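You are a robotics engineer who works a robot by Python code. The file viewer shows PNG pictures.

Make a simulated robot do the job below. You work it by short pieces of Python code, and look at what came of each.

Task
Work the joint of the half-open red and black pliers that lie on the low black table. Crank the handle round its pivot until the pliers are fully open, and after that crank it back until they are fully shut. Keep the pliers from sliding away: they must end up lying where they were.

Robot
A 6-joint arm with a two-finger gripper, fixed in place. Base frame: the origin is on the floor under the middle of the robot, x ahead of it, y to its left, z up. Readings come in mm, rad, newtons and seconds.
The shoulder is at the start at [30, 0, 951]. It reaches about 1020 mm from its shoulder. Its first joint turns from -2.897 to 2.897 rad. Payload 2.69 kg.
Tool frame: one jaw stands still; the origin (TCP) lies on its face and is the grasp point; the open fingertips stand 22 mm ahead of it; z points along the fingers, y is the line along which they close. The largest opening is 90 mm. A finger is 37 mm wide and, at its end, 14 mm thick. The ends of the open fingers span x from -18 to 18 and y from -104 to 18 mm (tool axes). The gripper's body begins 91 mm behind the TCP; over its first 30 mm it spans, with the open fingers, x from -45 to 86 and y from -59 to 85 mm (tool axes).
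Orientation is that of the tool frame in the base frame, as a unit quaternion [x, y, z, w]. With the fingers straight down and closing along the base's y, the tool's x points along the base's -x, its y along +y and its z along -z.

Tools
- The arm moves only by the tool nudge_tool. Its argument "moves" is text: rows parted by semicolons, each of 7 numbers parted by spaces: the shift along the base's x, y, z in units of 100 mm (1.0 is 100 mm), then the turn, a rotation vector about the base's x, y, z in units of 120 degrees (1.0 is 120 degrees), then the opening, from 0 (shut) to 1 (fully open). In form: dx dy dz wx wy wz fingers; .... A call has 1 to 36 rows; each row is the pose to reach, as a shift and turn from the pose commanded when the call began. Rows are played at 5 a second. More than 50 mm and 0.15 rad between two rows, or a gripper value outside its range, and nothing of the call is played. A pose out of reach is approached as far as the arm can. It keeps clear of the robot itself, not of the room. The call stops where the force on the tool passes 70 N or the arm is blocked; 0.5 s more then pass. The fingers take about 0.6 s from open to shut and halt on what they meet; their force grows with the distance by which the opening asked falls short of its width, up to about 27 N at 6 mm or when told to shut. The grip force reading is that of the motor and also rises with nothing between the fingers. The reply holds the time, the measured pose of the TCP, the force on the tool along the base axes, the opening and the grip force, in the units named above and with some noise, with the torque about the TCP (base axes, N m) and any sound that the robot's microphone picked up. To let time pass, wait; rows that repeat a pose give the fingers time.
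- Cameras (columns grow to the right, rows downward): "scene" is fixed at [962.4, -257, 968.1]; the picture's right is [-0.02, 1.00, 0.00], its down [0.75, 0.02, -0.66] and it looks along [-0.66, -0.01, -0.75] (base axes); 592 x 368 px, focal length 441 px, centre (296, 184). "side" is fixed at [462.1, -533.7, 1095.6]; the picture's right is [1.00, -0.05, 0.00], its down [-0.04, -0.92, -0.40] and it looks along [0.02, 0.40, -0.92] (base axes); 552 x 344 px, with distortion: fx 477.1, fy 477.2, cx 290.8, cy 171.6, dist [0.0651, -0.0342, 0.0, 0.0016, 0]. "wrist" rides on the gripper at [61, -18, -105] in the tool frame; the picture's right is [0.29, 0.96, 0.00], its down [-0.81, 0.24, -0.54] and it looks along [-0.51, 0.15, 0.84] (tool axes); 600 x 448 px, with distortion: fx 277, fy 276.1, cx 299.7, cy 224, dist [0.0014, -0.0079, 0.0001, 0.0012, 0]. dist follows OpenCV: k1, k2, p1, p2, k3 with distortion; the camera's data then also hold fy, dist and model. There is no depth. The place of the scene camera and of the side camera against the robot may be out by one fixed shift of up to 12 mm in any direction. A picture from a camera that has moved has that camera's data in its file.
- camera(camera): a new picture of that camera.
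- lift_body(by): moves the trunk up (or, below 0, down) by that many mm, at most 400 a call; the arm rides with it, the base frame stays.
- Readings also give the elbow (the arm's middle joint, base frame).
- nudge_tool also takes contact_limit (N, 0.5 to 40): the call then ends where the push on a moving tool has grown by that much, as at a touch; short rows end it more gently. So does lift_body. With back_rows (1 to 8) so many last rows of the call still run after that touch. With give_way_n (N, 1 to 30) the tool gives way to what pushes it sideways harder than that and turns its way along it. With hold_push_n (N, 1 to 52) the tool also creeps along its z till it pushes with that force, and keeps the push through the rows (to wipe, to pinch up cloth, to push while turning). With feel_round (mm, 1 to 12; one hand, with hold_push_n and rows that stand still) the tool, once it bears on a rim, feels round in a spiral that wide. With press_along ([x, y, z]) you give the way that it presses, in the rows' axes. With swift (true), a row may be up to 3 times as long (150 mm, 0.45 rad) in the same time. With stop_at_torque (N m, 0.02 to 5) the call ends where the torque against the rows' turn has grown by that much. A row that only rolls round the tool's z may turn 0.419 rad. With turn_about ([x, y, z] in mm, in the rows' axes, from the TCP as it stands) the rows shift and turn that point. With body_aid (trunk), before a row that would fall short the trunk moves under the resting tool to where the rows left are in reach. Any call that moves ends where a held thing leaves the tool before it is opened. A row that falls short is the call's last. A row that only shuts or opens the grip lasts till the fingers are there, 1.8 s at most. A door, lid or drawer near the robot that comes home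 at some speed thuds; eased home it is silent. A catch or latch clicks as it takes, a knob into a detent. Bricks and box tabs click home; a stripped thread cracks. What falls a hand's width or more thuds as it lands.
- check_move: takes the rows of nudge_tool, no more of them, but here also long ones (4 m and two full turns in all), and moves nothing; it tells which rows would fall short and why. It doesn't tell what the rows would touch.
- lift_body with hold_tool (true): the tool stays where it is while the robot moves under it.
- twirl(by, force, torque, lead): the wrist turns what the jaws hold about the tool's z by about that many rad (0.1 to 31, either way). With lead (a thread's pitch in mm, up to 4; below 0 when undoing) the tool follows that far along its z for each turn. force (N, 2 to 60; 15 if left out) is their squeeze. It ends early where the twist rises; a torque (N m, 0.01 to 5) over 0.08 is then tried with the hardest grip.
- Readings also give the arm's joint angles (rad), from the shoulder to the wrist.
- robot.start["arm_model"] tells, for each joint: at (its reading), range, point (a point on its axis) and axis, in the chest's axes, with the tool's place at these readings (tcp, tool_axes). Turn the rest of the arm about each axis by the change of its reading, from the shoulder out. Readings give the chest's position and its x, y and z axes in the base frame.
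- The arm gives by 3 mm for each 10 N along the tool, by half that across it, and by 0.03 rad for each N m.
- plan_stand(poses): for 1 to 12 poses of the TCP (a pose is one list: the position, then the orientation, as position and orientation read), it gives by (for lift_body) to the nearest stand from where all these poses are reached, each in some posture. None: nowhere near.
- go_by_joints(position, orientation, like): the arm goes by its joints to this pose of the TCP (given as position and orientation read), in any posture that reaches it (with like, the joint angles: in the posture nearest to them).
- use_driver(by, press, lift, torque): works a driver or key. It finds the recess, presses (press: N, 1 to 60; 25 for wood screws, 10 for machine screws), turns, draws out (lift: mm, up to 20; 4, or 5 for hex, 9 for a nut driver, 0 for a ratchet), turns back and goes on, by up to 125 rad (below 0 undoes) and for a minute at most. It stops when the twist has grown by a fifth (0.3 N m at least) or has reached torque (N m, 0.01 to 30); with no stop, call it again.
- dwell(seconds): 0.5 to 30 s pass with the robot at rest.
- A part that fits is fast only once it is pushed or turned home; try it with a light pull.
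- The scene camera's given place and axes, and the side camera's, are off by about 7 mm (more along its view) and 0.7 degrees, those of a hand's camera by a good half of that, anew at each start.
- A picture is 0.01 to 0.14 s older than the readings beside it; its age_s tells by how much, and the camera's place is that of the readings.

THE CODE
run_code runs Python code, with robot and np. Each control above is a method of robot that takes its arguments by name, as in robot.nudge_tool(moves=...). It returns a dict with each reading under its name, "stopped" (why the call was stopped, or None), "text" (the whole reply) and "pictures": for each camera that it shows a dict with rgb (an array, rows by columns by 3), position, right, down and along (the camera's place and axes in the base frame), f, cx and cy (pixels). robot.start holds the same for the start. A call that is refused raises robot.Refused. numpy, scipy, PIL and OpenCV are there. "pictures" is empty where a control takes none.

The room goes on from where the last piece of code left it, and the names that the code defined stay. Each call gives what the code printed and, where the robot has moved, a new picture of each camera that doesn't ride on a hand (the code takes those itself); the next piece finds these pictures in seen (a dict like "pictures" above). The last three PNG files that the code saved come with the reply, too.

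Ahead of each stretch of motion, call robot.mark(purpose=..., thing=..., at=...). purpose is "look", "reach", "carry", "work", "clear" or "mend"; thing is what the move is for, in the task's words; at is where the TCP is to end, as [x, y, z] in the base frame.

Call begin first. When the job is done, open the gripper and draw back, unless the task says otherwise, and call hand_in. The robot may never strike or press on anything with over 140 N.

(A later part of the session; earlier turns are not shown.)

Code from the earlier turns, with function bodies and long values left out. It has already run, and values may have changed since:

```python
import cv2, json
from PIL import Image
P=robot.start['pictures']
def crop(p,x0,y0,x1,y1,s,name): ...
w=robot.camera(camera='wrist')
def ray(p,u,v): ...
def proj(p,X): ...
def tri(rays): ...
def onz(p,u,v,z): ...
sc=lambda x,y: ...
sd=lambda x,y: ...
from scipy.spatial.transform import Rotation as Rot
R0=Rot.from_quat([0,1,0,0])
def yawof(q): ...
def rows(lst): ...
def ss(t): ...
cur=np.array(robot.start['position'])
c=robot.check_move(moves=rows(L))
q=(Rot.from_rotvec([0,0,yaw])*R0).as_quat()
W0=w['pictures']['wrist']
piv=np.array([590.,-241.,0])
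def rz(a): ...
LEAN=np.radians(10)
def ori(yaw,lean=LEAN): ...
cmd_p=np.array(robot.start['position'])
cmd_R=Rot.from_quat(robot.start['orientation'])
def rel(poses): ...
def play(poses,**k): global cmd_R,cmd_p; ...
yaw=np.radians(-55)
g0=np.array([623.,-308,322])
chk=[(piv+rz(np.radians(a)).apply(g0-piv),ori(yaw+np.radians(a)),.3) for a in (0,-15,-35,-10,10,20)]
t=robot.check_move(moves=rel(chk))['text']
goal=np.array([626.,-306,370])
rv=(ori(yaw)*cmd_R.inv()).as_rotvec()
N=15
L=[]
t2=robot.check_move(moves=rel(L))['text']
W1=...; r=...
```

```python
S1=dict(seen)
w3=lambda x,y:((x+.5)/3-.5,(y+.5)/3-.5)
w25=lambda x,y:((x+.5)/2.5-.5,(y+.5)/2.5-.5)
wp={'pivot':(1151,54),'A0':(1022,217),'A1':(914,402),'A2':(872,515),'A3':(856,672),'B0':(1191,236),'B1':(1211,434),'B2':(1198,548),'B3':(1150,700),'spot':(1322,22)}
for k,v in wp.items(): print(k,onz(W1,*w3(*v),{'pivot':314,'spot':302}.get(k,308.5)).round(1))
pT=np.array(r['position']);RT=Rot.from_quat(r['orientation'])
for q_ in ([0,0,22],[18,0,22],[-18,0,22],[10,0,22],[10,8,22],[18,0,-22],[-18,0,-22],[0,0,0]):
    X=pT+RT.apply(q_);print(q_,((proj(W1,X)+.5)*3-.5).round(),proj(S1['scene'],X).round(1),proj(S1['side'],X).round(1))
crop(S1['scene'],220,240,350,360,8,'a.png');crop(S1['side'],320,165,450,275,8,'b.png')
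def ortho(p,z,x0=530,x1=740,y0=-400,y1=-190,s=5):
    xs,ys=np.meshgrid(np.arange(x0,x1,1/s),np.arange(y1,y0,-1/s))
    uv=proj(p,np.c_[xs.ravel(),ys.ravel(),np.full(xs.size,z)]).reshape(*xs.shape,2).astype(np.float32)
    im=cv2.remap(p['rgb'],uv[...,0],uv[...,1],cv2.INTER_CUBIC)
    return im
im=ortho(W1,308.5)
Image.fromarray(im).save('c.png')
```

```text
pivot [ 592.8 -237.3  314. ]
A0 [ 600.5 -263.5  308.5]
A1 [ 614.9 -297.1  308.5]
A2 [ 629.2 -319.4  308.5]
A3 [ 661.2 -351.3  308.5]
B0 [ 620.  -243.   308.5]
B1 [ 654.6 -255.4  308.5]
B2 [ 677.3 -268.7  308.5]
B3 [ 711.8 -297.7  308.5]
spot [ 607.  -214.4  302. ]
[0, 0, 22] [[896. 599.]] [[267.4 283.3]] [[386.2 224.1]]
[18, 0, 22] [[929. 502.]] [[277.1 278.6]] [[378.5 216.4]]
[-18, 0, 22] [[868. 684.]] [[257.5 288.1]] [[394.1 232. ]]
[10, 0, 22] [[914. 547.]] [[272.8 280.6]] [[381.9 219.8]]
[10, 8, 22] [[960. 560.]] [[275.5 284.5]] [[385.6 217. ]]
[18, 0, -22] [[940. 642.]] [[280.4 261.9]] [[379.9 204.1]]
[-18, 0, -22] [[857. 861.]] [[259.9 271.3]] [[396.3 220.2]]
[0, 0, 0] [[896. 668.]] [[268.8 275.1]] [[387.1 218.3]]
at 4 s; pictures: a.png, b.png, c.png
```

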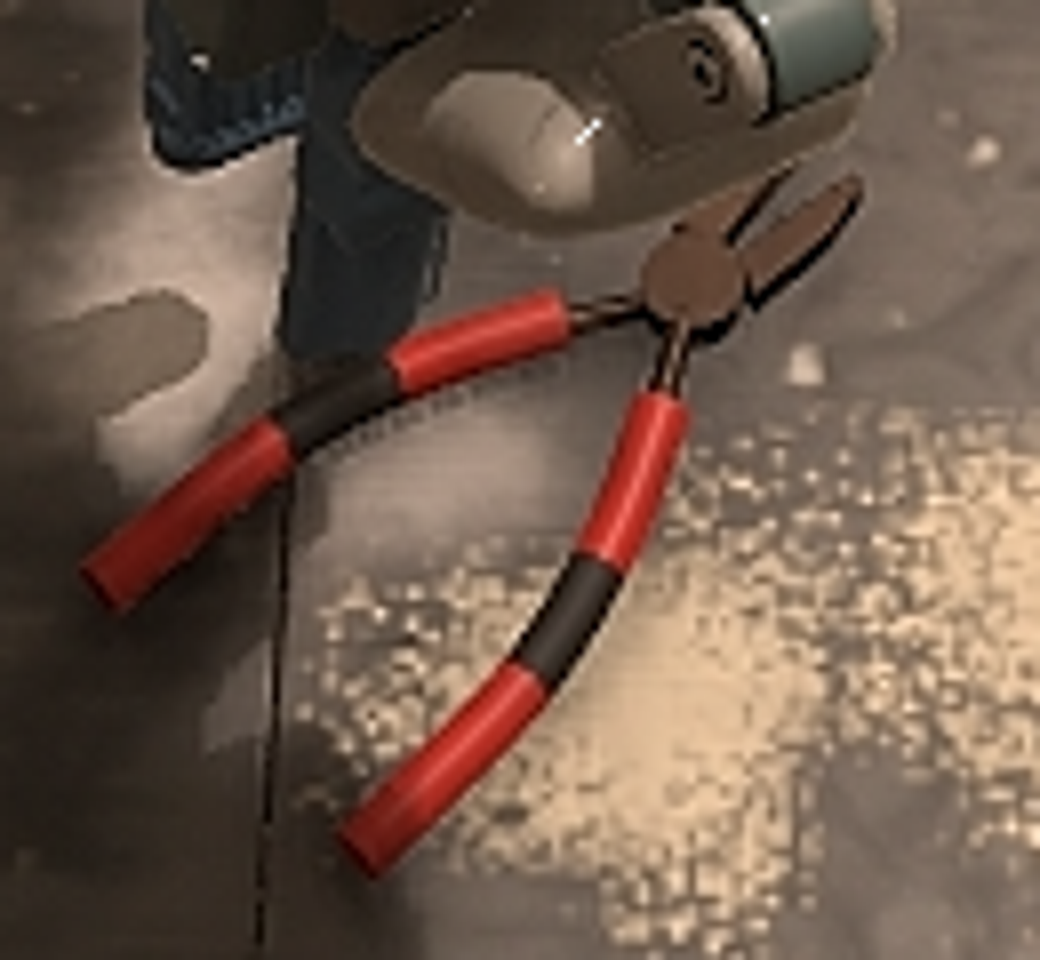

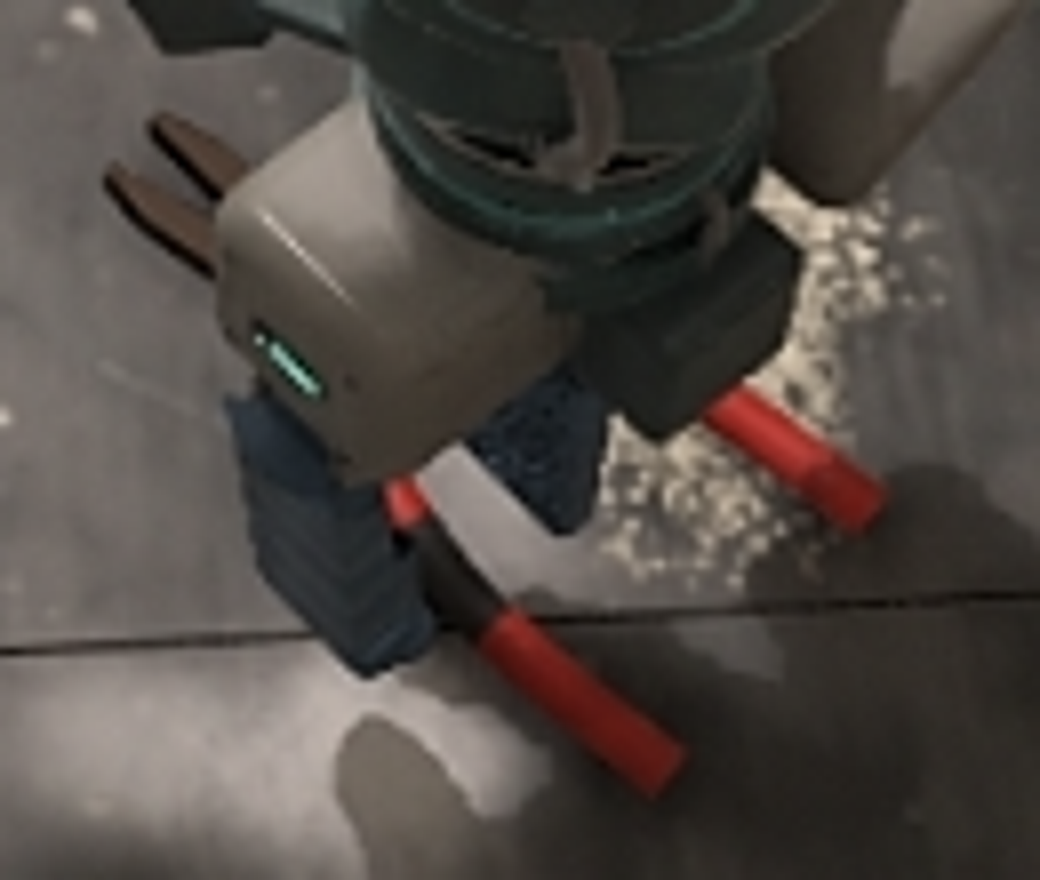

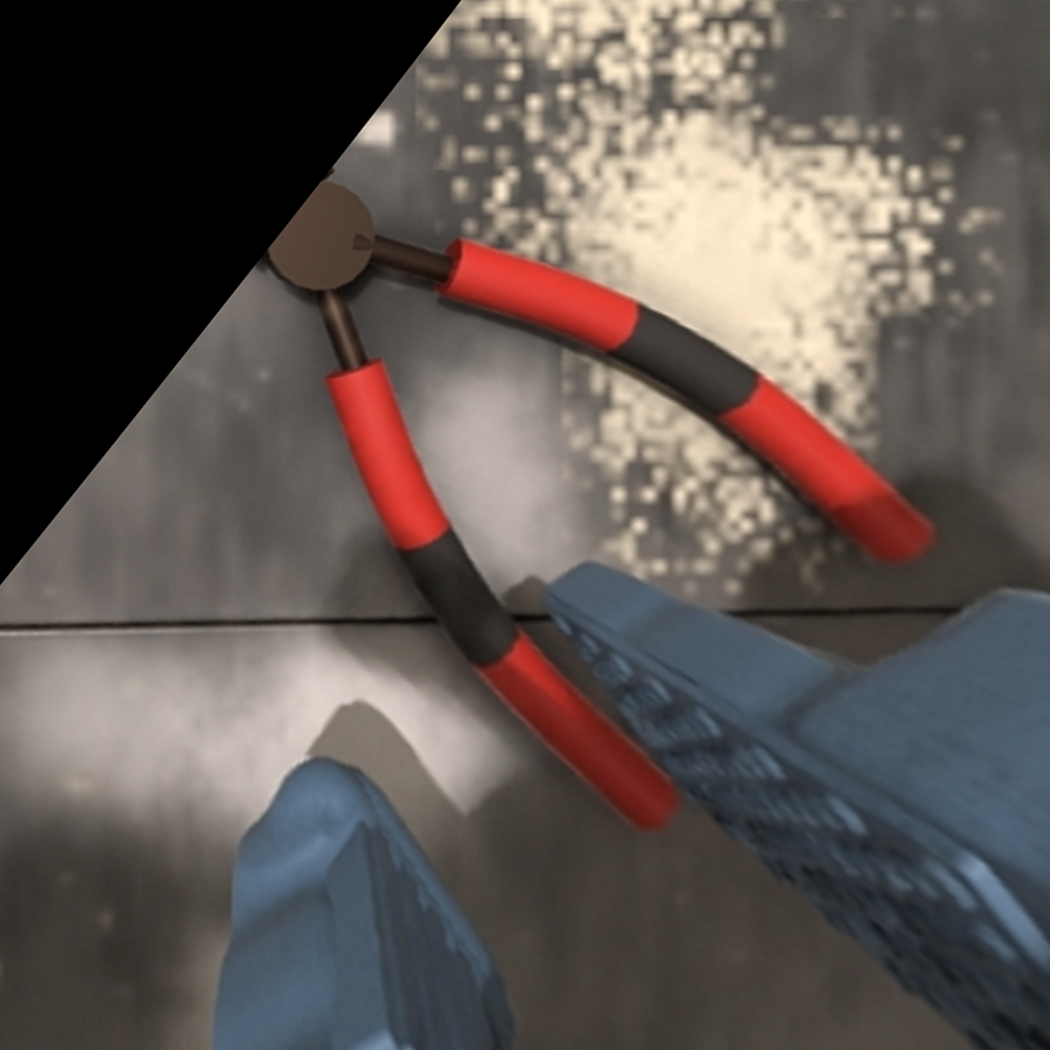

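```python
for nm,a,b in [('fixed',(288,352),(565,532)),('moving',(185,168),(370,676))]:
    X,e=tri([ray(S1['scene'],*sc(*a)),ray(S1['side'],*sd(*b))]);X=X+[4,11,0];print(nm,X.round(1),np.round(e,1),RT.inv().apply(X-pT).round(1))
def toolray(p,u,v,pT,RT):
    o,d=ray(p,u,v);return RT.inv().apply(o-pT),RT.inv().apply(d)
for nm,uv in [('fix tip',(932,528)),('fix tip back',(990,535)),('fix pad top',(965,820)),('mov tip',(692,475)),('mov tip2',(650,438)),('mov pad lo',(670,513)),('mov pad hi',(566,617))]:
    o,d=toolray(W1,*w3(*uv),pT,RT)
    print(nm,[ (o+d*(x-o[0])/d[0]).round(1) for x in (8,12,18)])
```

```text
fixed [ 635.5 -313.7  356.3] [2. 2.] [-9.7  3.8 15.9]
moving [ 593.6 -339.2  352.7] [0.9 0.9] [ -6.1 -45.1  18.8]
fix tip [array([ 8. ,  4.3, 37.7]), array([12. ,  2.7, 27.3]), array([18. ,  0.2, 11.7])]
fix tip back [array([ 8. , 15.9, 42.3]), array([12. , 13.4, 31.6]), array([18. ,  9.6, 15.5])]
fix pad top [array([  8. ,   5.2, -39.3]), array([ 12. ,   3.5, -44.1]), array([ 18. ,   0.9, -51.2])]
mov tip [array([  8. , -37.9,  31.1]), array([ 12. , -36.5,  21.2]), array([ 18. , -34.3,   6.3])]
mov tip2 [array([  8. , -47.8,  42.5]), array([ 12. , -45.6,  31.7]), array([ 18. , -42.3,  15.6])]
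mov pad lo [array([  8. , -37.7,  14.3]), array([ 12. , -36.2,   5.6]), array([ 18. , -34.1,  -7.4])]
mov pad hi [array([  8. , -41.4, -20.3]), array([ 12. , -39.7, -26.4]), array([ 18. , -37.1, -35.6])]
at 4 s; pictures: none, as the robot has not moved
```

```python
yaw=np.radians(-56.5)
g=np.array([626.6,-301.7])
p0=cmd_p.copy();Ra=cmd_R
rv=(ori(yaw)*Ra.inv()).as_rotvec()
zs=[366,361,356,351,346,341,337,334,332,330.5,329,327.8,326.6,325.4,324.2,323,321.8,320.6,319.4,318.2]
L=[]
for i,z in enumerate(zs):
    s=ss(min(1,(i+1)/5))
    L.append((np.r_[p0[:2]+(g-p0[:2])*s,z],Rot.from_rotvec(rv*s)*Ra,.36-.09*s))
r=play(L,contact_limit=3)
W2=robot.camera(camera='wrist')['pictures']['wrist']
Image.fromarray(W2['rgb']).resize((1800,1344),Image.BICUBIC).save('c.png')
```

```text
time: 8.7
position: [626.7, -300.6, 319.7]
orientation: [0.468, 0.879, -0.041, 0.075]
ft_force: [0.1, 0.2, 0.3]
ft_torque: [-0.04, 0.02, -0.02]
width: 24.0
grasp_force: 0.0
joint angles: [0.435, 1.721, 0.0, 0.85, -0.216, 0.428, 0.737]
elbow: [387.7, -166.4, 853.2]
joints allow a turn about the tool's z of: [2.269, -3.665]
trunk travel left (down, up): [-19.0, 521.0]
chest position: [3.9, -2.0, 950.5]
chest axes: [[1.0, 0.0, -0.0037], [0.0, 1.0, 0.0016], [0.0037, -0.0016, 1.0]]
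cmd [ 626.6 -301.7  318.2] rot err deg [0.1  0.19 0.43]
at 9 s; pictures: scene, side, c.png
```

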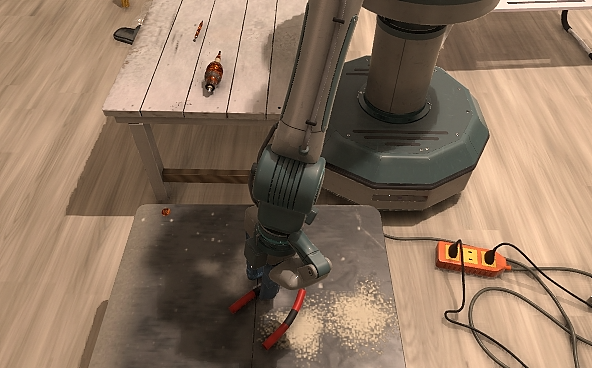

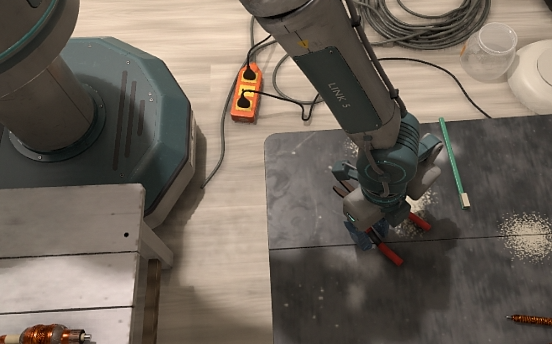

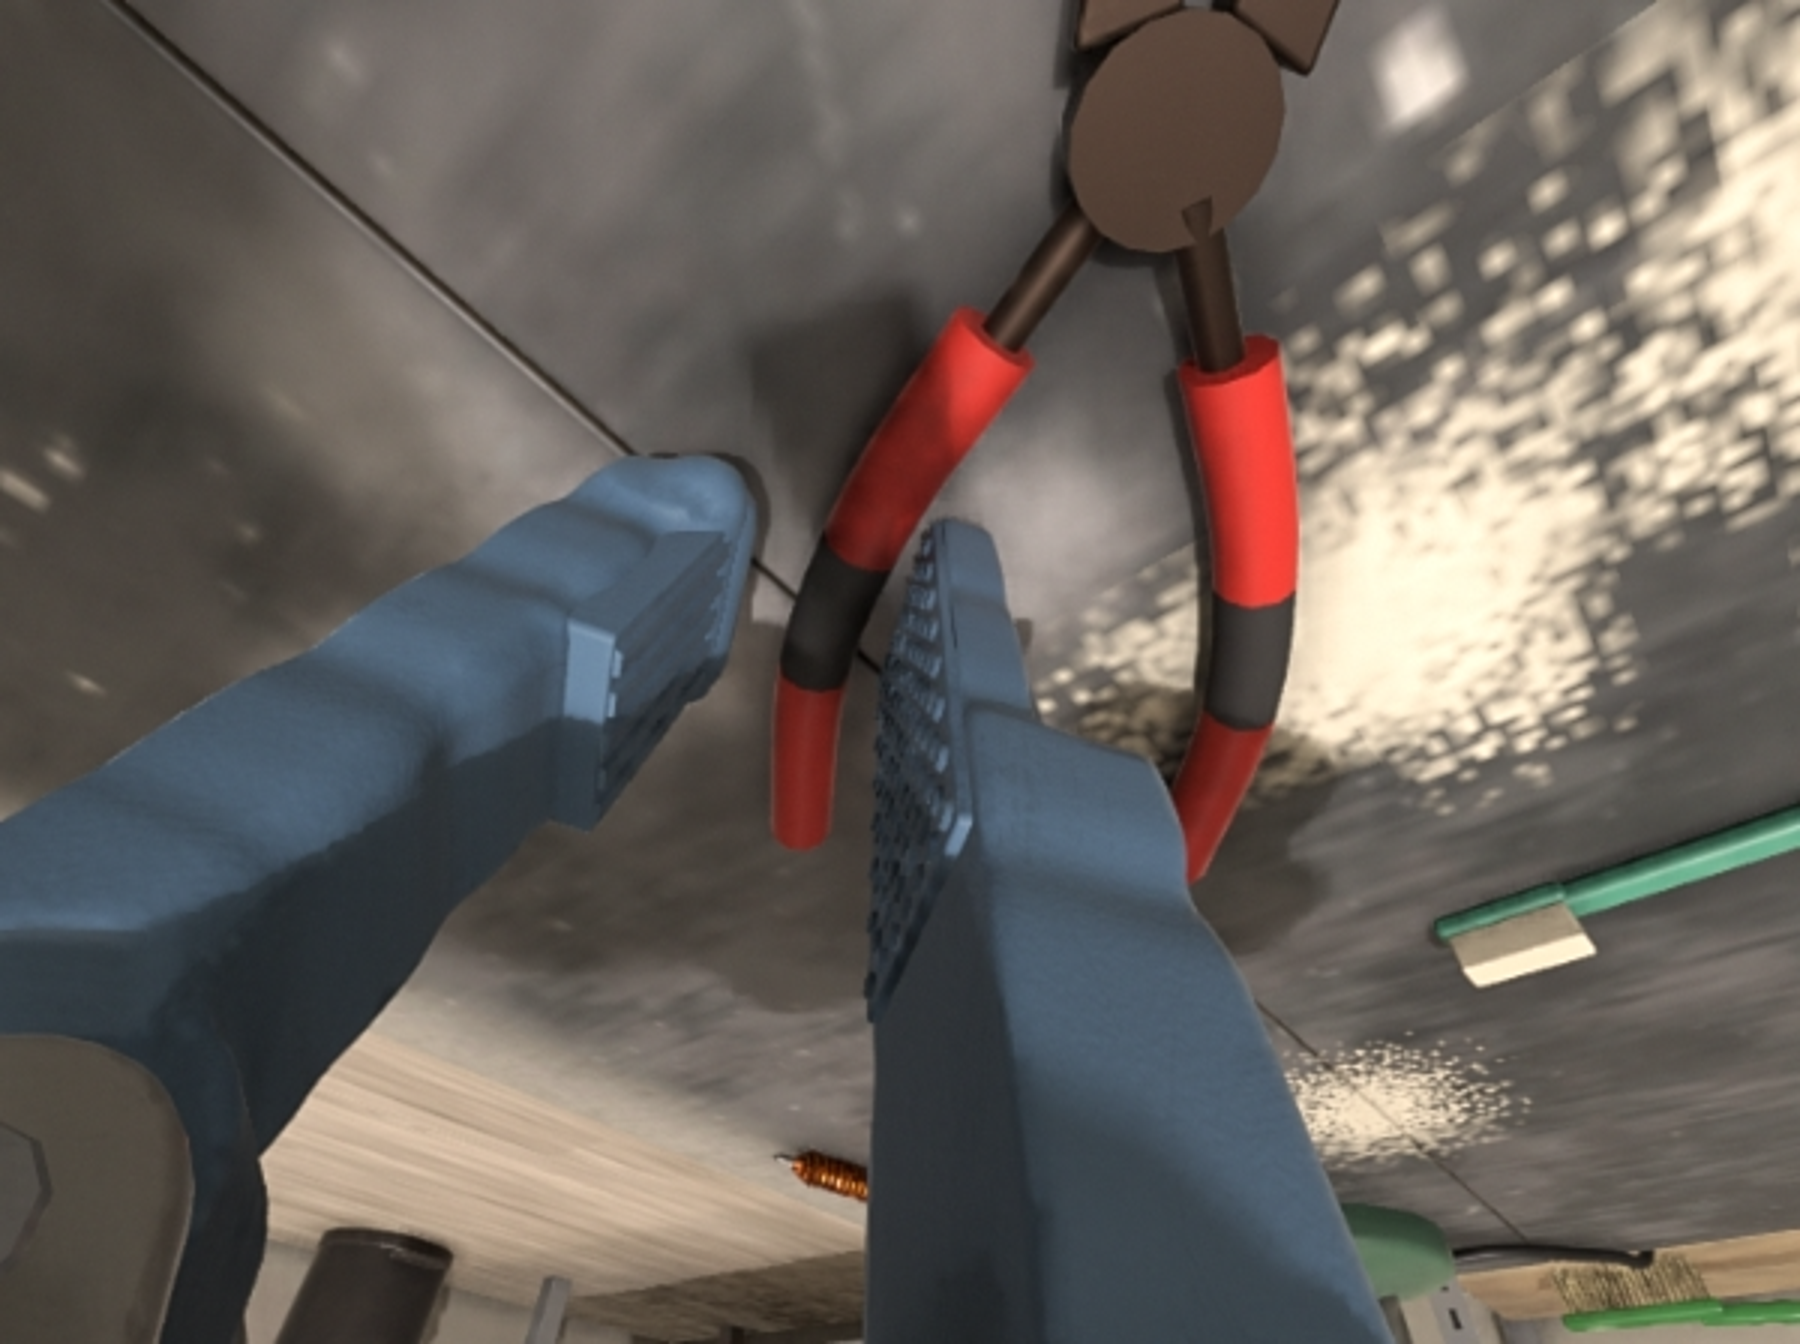

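```python
S2=dict(seen)
wp2={'pivot':(1177,130),'A0':(999,337),'A1':(859,555),'A2':(810,680),'A3':(801,838),'B0':(1230,360),'B1':(1253,594),'B2':(1240,718),'spot':(1420,72),'dot':(908,219),'d2':(64,459),'d3':(88,685),'d4':(248,532)}
wp.update({'dot':(951,122),'d2':(259,314),'d3':(238,525),'d4':(403,380)})
pT=np.array(r['position']);RT=Rot.from_quat(r['orientation'])
for k in wp2:
    X,e=tri([ray(W1,*w3(*wp[k])),ray(W2,*w3(*wp2[k]))]);print(k,X.round(1),np.round(e,1),RT.inv().apply(X-pT).round(1))
crop(S2['scene'],220,240,350,360,8,'a.png');crop(S2['side'],320,165,450,275,8,'b.png')
Image.fromarray(ortho(W2,306)).save('c.png')
```

```text
pivot [ 589.8 -238.6  329.9] [0.2 0.2] [ 69.2   4.  -22.4]
A0 [ 599.7 -262.9  313.2] [0.3 0.3] [46.8 -1.3 -1.5]
A1 [ 613.  -295.8  313.2] [0.3 0.3] [12.5 -8.6  4.4]
A2 [ 625.7 -316.8  315.1] [0.7 0.7] [-11.9  -9.9   6.7]
A3 [ 656.7 -348.4  313.8] [1.4 1.4] [-54.5  -1.8  15.5]
B0 [ 616.8 -243.3  317.4] [0.2 0.2] [52.6 23.8 -6.8]
B1 [ 650.3 -255.1  316. ] [0.1 0.1] [24.8 45.  -0.6]
B2 [ 672.2 -267.4  315.7] [0.5 0.5] [ 2.8 56.3  3.5]
spot [ 603.6 -217.6  315.2] [0.1 0.1] [81.3 27.1 -9.6]
dot [ 583.8 -264.7  306. ] [1. 1.] [ 55.3 -15.5   4.4]
d2 [ 525.9 -392.5  298.2] [1.1 1.1] [ -16.  -134.9   24.8]
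d3 [ 545.7 -445.7  299.9] [1.3 1.3] [ -70.7 -148.2   32.6]
d4 [ 551.5 -379.9  300.3] [1.2 1.2] [ -20.2 -106.6   23.3]
at 9 s; pictures: a.png, b.png, c.png
```

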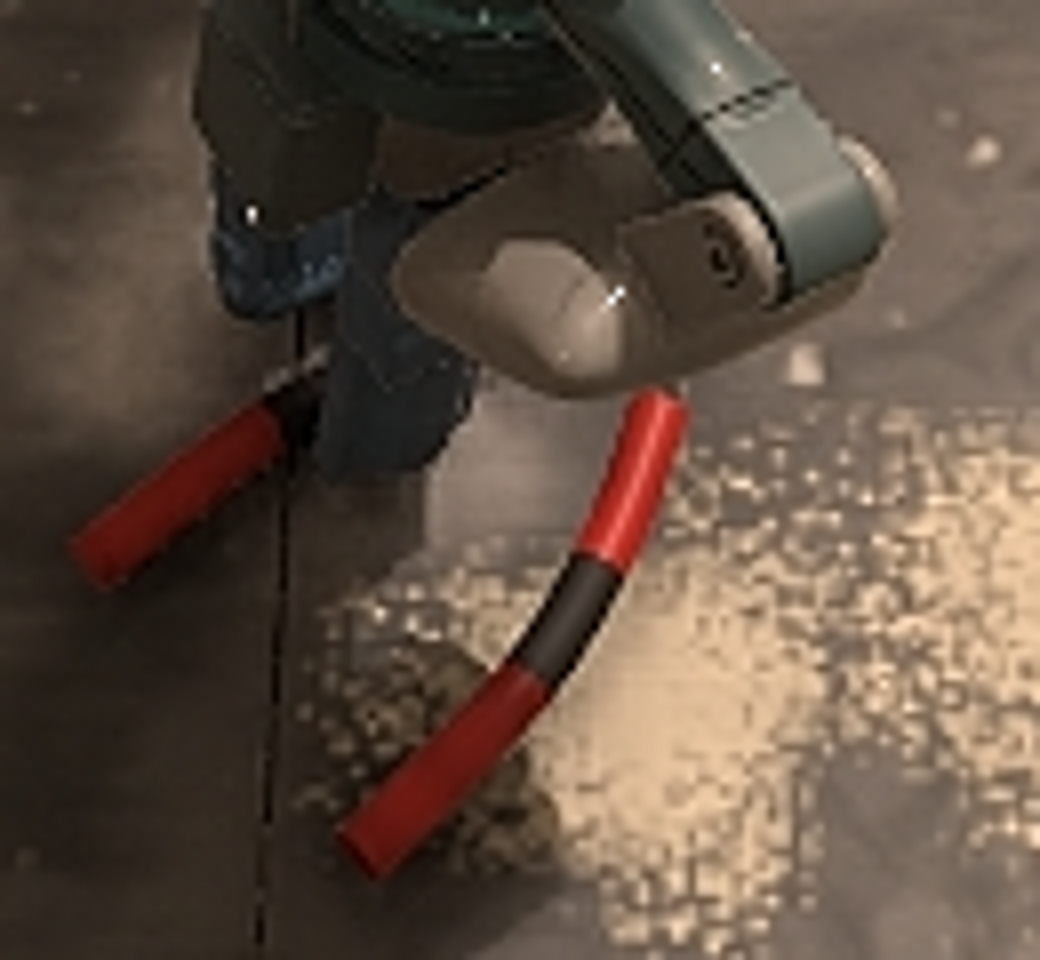

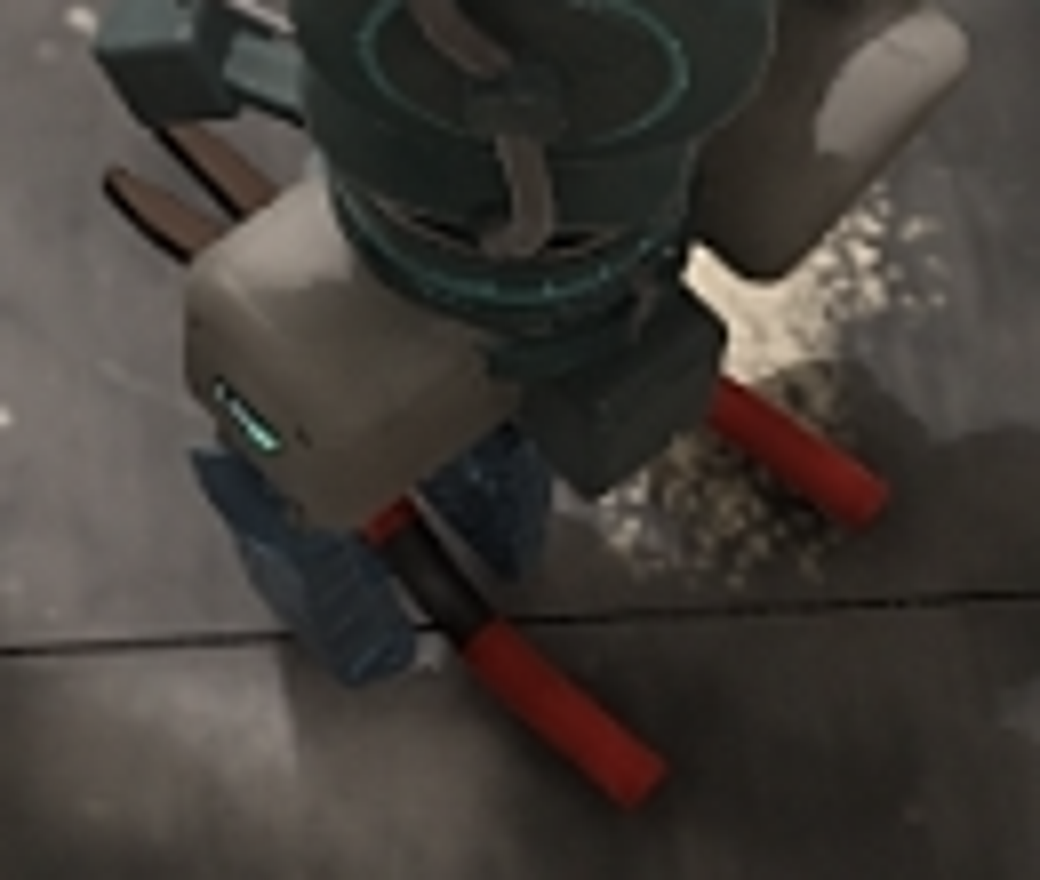

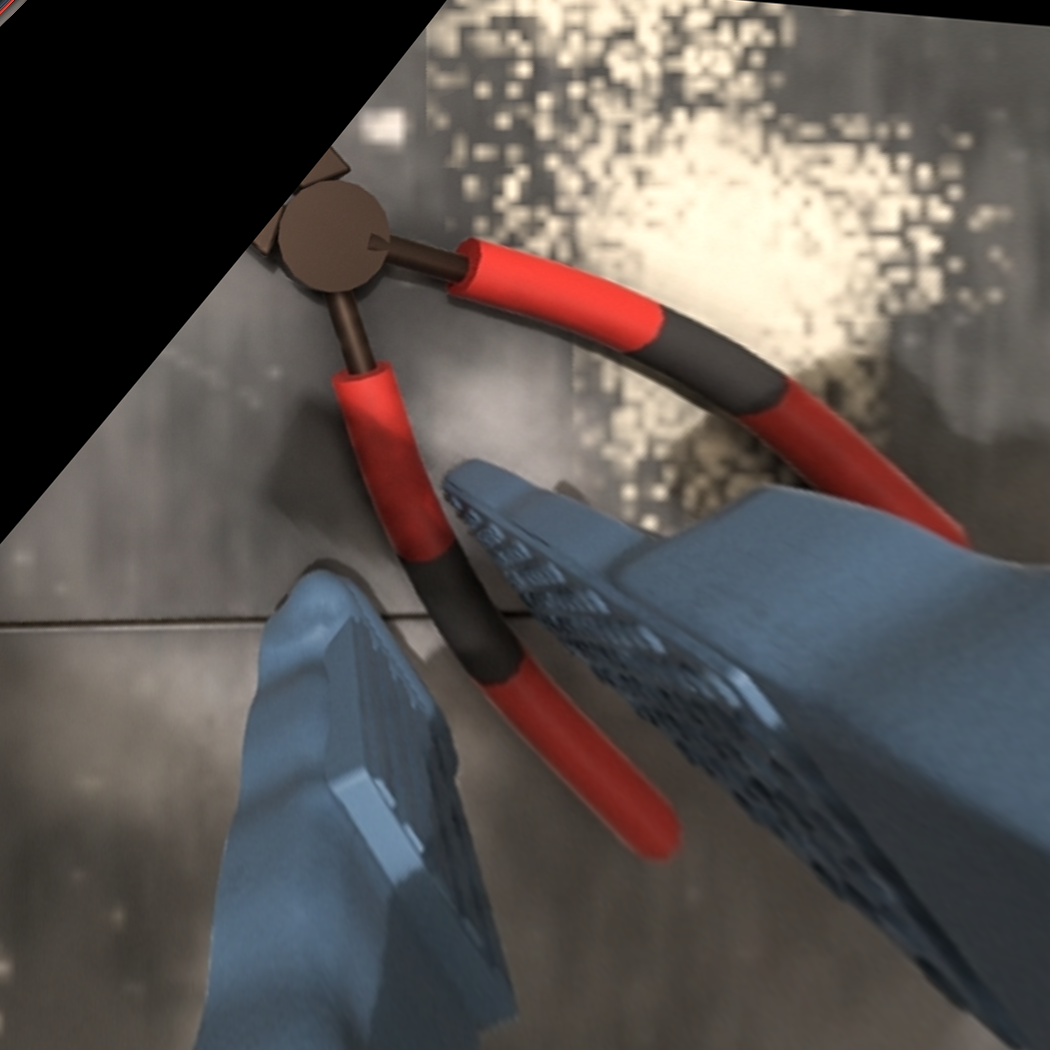

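```python
for nm,a,b in [('fixed',(320,476),(510,577)),('moving',(238,316),(348,685)),('A2',(276,424),(484,636)),('A3',(90,567),(651,789)),('seam/shadow',(0,0),(0,0))][:4]:
    X,e=tri([ray(S2['scene'],*sc(*a)),ray(S2['side'],*sd(*b))]);X=X+[4,11,0];print(nm,X.round(1),np.round(e,1),RT.inv().apply(X-pT).round(1))
# table height from the two hand pictures: similarity fit of table texture
for z in (294,297,300,303):
    a=cv2.cvtColor(ortho(W1,z,500,780,-460,-180,3),cv2.COLOR_RGB2GRAY);b=cv2.cvtColor(ortho(W2,z,500,780,-460,-180,3),cv2.COLOR_RGB2GRAY)
    out=[]
    for (x,y) in [(607,-214),(640,-205),(700,-225),(722,-235),(526,-392),(546,-446),(583,-265),(660,-200)]:
        u=int((x-500)*3);v=int((-180-y)*3);h=18;m=15
        res=cv2.matchTemplate(b[v-h-m:v+h+m,u-h-m:u+h+m],a[v-h:v+h,u-h:u+h],cv2.TM_CCOEFF_NORMED)
        _,mx,_,l=cv2.minMaxLoc(res);out.append(((l[0]-m)/3,-(l[1]-m)/3,mx))
    print(z,np.round(out,1).tolist())
```

```text
fixed [ 634.9 -309.6  304.9] [3.4 3.4] [-9.3  1.8 16.7]
moving [ 598.1 -330.3  303. ] [2.8 2.8] [ -5.8 -40.3  18. ]
A2 [ 626.2 -321.   308. ] [1.3 1.3] [-14.4 -11.7  14.4]
A3 [ 657.2 -354.9  306.8] [2. 2.] [-58.9  -5.   23.3]
294 [[-2.7, 1.0, 0.9], [3.3, 0.3, 1.0], [4.0, 0.3, 1.0], [4.3, 0.0, 1.0], [1.7, -2.7, 1.0], [2.0, -3.3, 1.0], [2.3, -0.7, 0.9], [3.3, 0.7, 1.0]]
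297 [[-2.7, 1.0, 0.9], [2.7, 0.3, 1.0], [3.0, 0.0, 1.0], [3.3, 0.0, 1.0], [2.0, -1.3, 1.0], [2.0, -1.7, 1.0], [2.0, -0.3, 0.9], [2.7, 0.3, 1.0]]
300 [[-2.7, 1.0, 0.9], [2.0, 0.0, 1.0], [2.0, 0.0, 1.0], [2.0, 0.0, 1.0], [2.3, 0.0, 1.0], [2.3, 0.0, 1.0], [2.0, 0.0, 0.9], [2.0, 0.0, 1.0]]
303 [[-2.7, 1.0, 0.8], [1.7, 0.0, 1.0], [1.0, 0.0, 1.0], [0.7, 0.3, 1.0], [2.7, 1.3, 1.0], [2.3, 1.7, 1.0], [2.0, 0.3, 0.9], [1.3, -0.3, 1.0]]
at 9 s; pictures: none, as the robot has not moved
```

```python
ty=cmd_R.apply([0,1,0])
p0=cmd_p.copy()
robot.mark(purpose='reach',thing='handle of the red and black pliers',at=[float(v) for v in (p0-2.5*ty).round(1)])
L=[(p0-ty*d,cmd_R,f) for d,f in [(1.3,.22),(2.5,.17),(2.5,.11),(2.5,0)]]
r=play(L)
W3=robot.camera(camera='wrist')['pictures']['wrist']
Image.fromarray(W3['rgb']).resize((1800,1344),Image.BICUBIC).save('a.png')
Image.fromarray(ortho(W3,307)).save('c.png')
```

```text
time: 10.1
position: [623.2, -301.8, 319.5]
orientation: [0.472, 0.877, -0.042, 0.079]
ft_force: [-0.4, -0.1, 0.1]
mean force: [-0.03, -0.08, 0.14]
ft_torque: [0.04, 0.03, 0.01]
width: 0.0
grasp_force: 21.4
joint angles: [0.436, 1.716, 0.0, 0.871, -0.234, 0.408, 0.761]
elbow: [389.8, -169.4, 855.4]
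joints allow a turn about the tool's z of: [2.269, -3.665]
trunk travel left (down, up): [-19.0, 521.0]
chest position: [4.0, -2.0, 950.5]
chest axes: [[1.0, 0.0, -0.0037], [0.0, 1.0, 0.0016], [0.0037, -0.0016, 1.0]]
cmd [ 624.5 -303.1  318.2] rot err deg [-0.19 -0.19 -0.07]
at 10 s; pictures: scene, side, a.png, c.png
```

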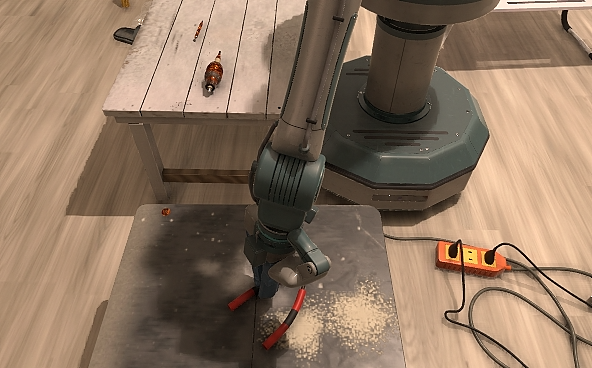

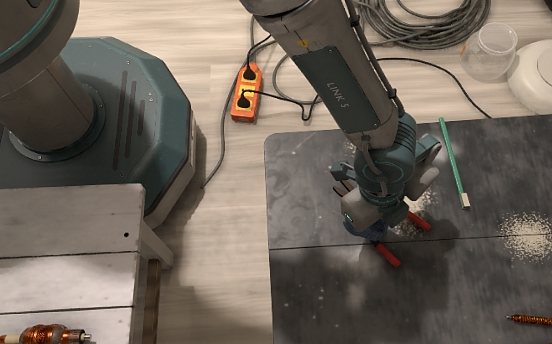

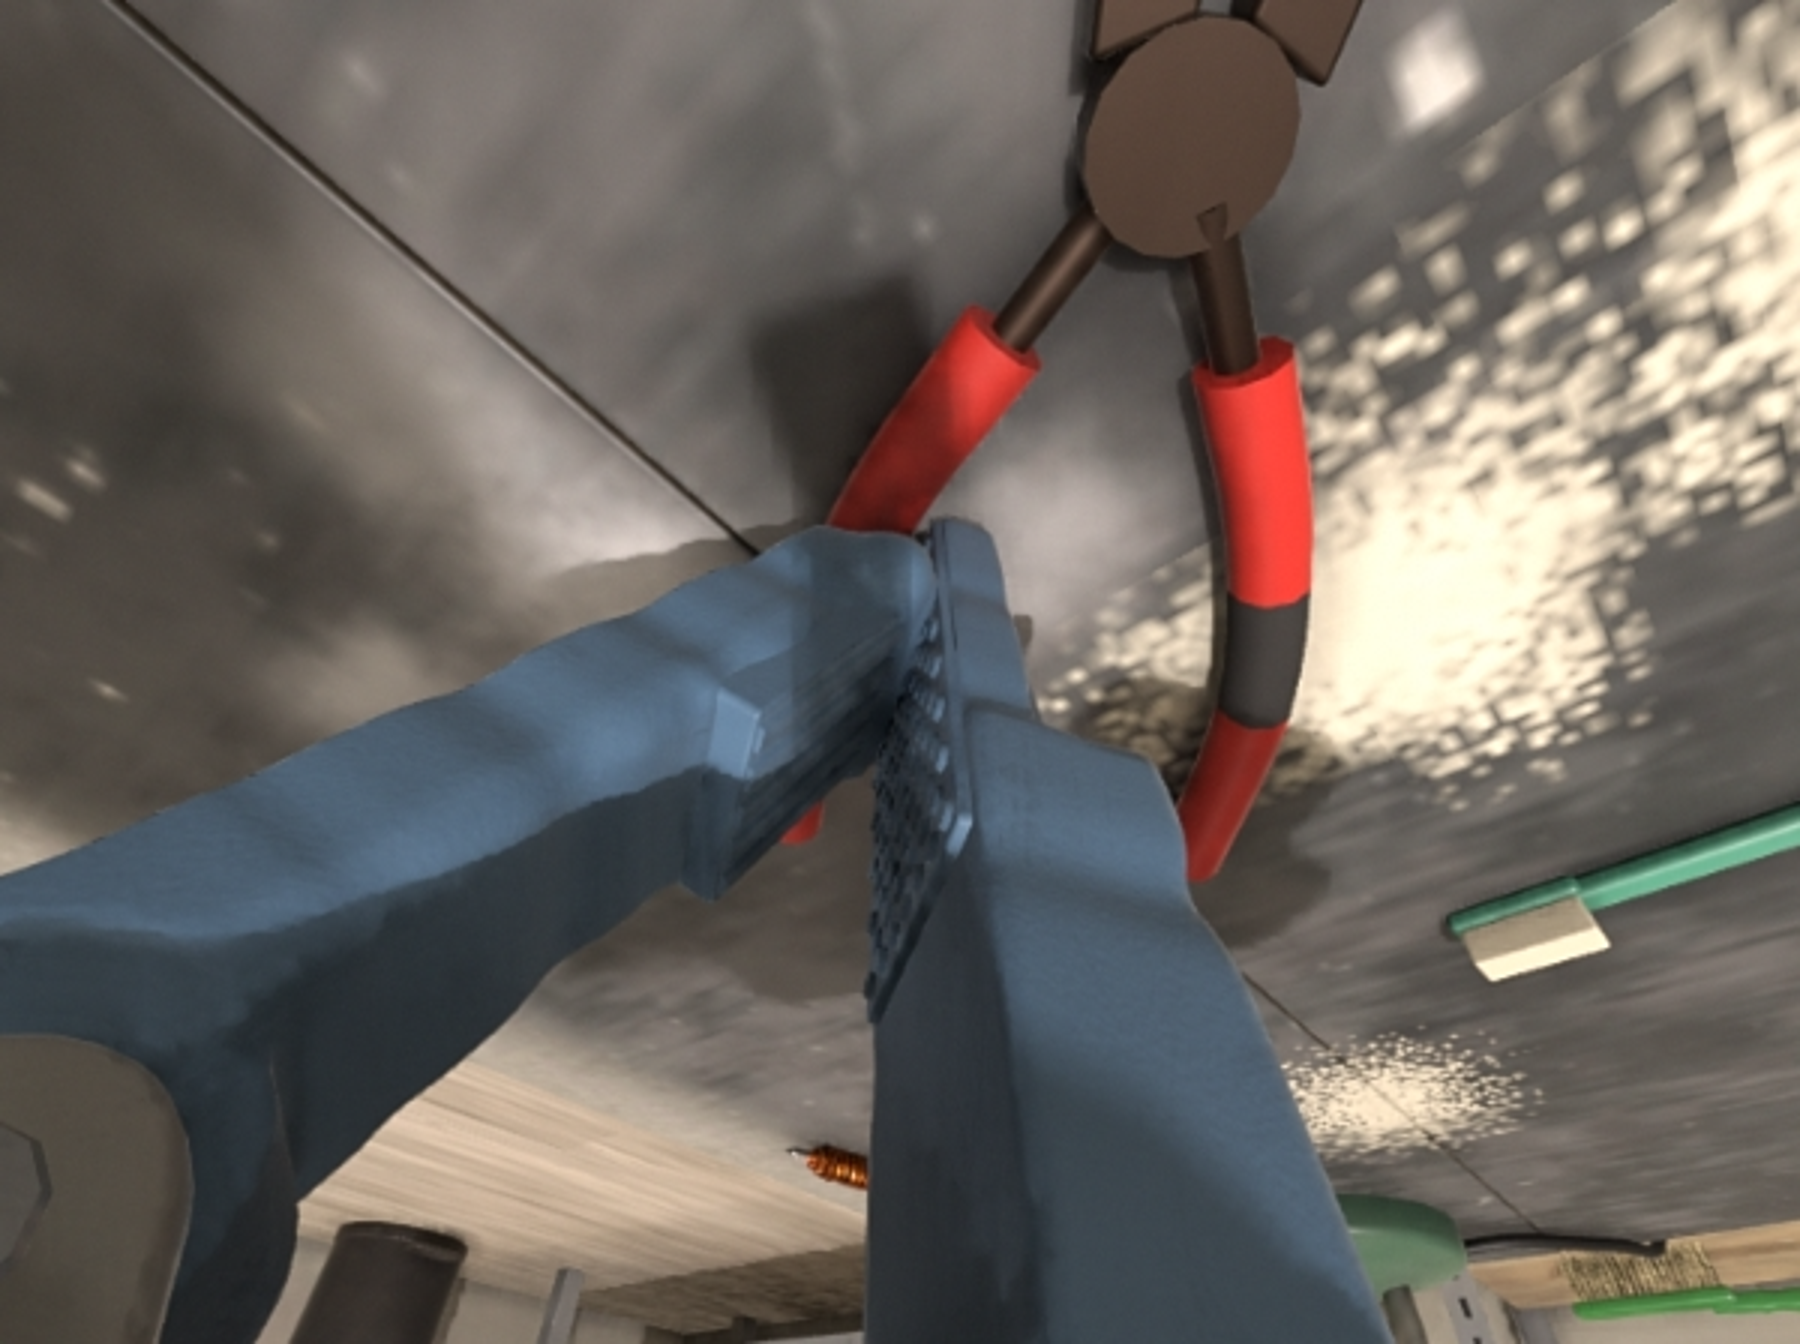

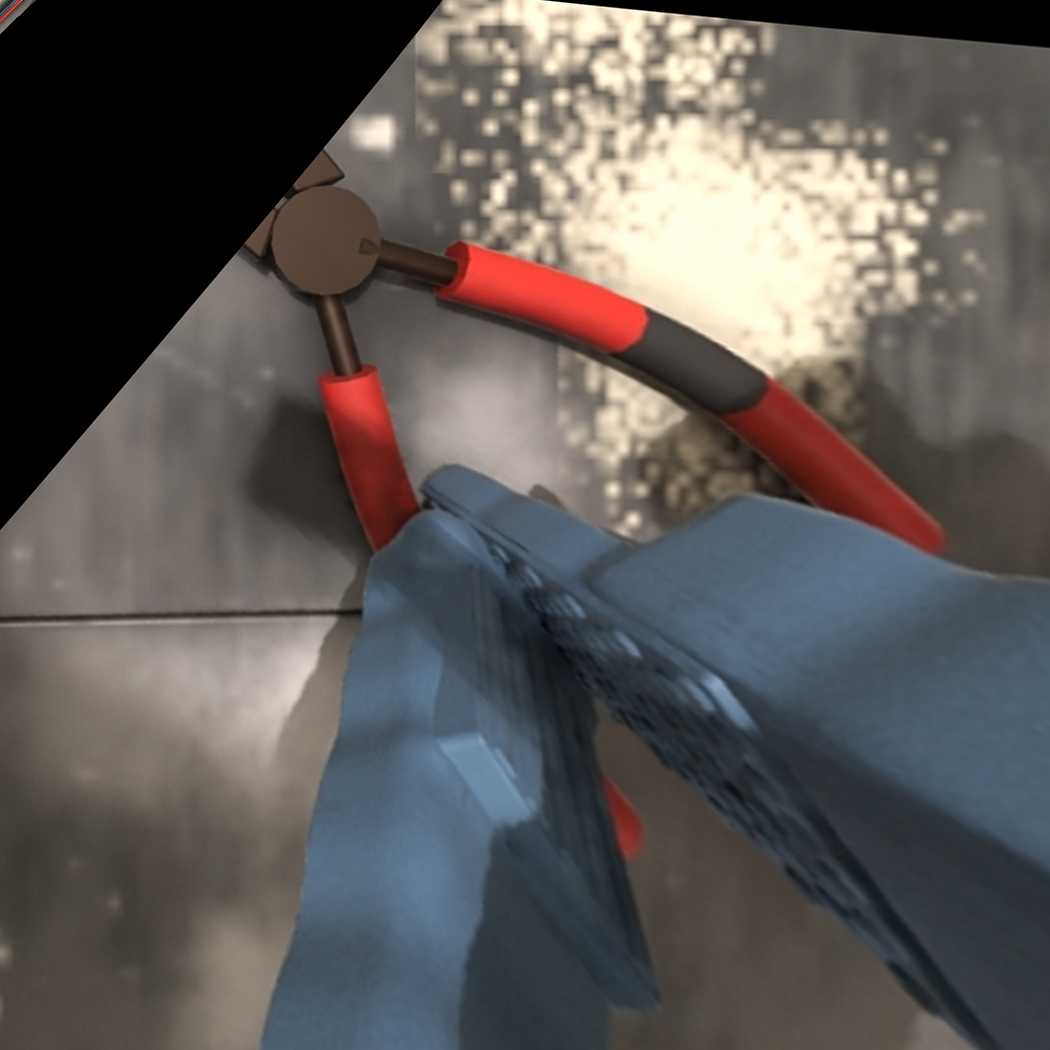

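```python
S3=dict(seen)
pT3=np.array(r['position']);RT3=Rot.from_quat(r['orientation'])
def tp(uv,x):
    o,d=toolray(W3,*uv,pT3,RT3);return (o+d*(x-o[0])/d[0])
print('cam',toolray(W3,300,224,pT3,RT3))
tr={'padtop':[w25(158,648),w3(566,617),w3(613,636),w3(759,710)],'padlo':[w25(135,348),w3(670,513),w3(724,533),w3(897,622)],'nose':[w25(100,282),w3(680,452),w3(738,474),w3(925,552)]}
for x in (10,14,18):
    for k,v in tr.items():
        Q=np.array([tp(u,x)[1:] for u in v])
        A=np.c_[2*Q,np.ones(4)];s=np.linalg.lstsq(A,(Q**2).sum(1),rcond=None)[0]
        print(x,k,Q.round(1).tolist(),'c',s[:2].round(1),'R',np.sqrt(s[2]+s[0]**2+s[1]**2).round(1))
def cropg(p,x0,y0,x1,y1,s,g=.55):
    a=(255*(p['rgb'][y0:y1,x0:x1]/255.)**g).astype(np.uint8)
    return np.array(Image.fromarray(a).resize(((x1-x0)*s,(y1-y0)*s),Image.BICUBIC))
Image.fromarray(np.hstack([cropg(S,225,245,295,320,8) for S in (S1['scene'],S2['scene'],S3['scene'])])).save('a.png')
Image.fromarray(np.hstack([cropg(S,340,200,410,275,8) for S in (S1['side'],S2['side'],S3['side'])])).save('b.png')
Image.fromarray(np.hstack([cropg(S,200,140,360,350,5,.7) for S in (W2,W3)])).save('c.png')
```

```text
cam (array([  61.01620913,  -17.44652001, -103.85350819]), array([-0.51302852,  0.15440485,  0.84437011]))
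10 padtop [[-55.4, -57.9], [-39.6, -25.5], [-34.2, -26.9], [-17.3, -33.9]] c [-34.9 -48.4] R 22.6
10 padlo [[-94.3, -4.2], [-36.0, 7.1], [-28.0, 5.3], [-2.6, -7.5]] c [-50.8 -72.1] R 80.6
10 nose [[-113.4, 15.5], [-40.0, 31.2], [-29.9, 28.7], [1.9, 17.9]] c [-53.7 -87.5] R 119.1
14 padtop [[-52.4, -61.5], [-37.8, -31.7], [-32.9, -33.0], [-17.3, -39.3]] c [-33.5 -52.8] R 20.8
14 padlo [[-88.3, -12.1], [-34.6, -1.6], [-27.2, -3.3], [-3.8, -15.1]] c [-48.2 -74.6] R 74.3
14 nose [[-105.9, 6.2], [-38.3, 20.6], [-29.0, 18.3], [0.4, 8.4]] c [-50.9 -88.8] R 109.7
18 padtop [[-49.4, -65.1], [-36.1, -37.8], [-31.6, -39.0], [-17.4, -44.8]] c [-32.2 -57.1] R 19.0
18 padlo [[-82.2, -19.9], [-33.1, -10.3], [-26.4, -11.8], [-5.0, -22.6]] c [-45.6 -77.1] R 67.9
18 nose [[-98.4, -3.2], [-36.5, 10.0], [-28.0, 7.9], [-1.1, -1.2]] c [-48.  -90.1] R 100.4
at 10 s; pictures: a.png, b.png, c.png
```

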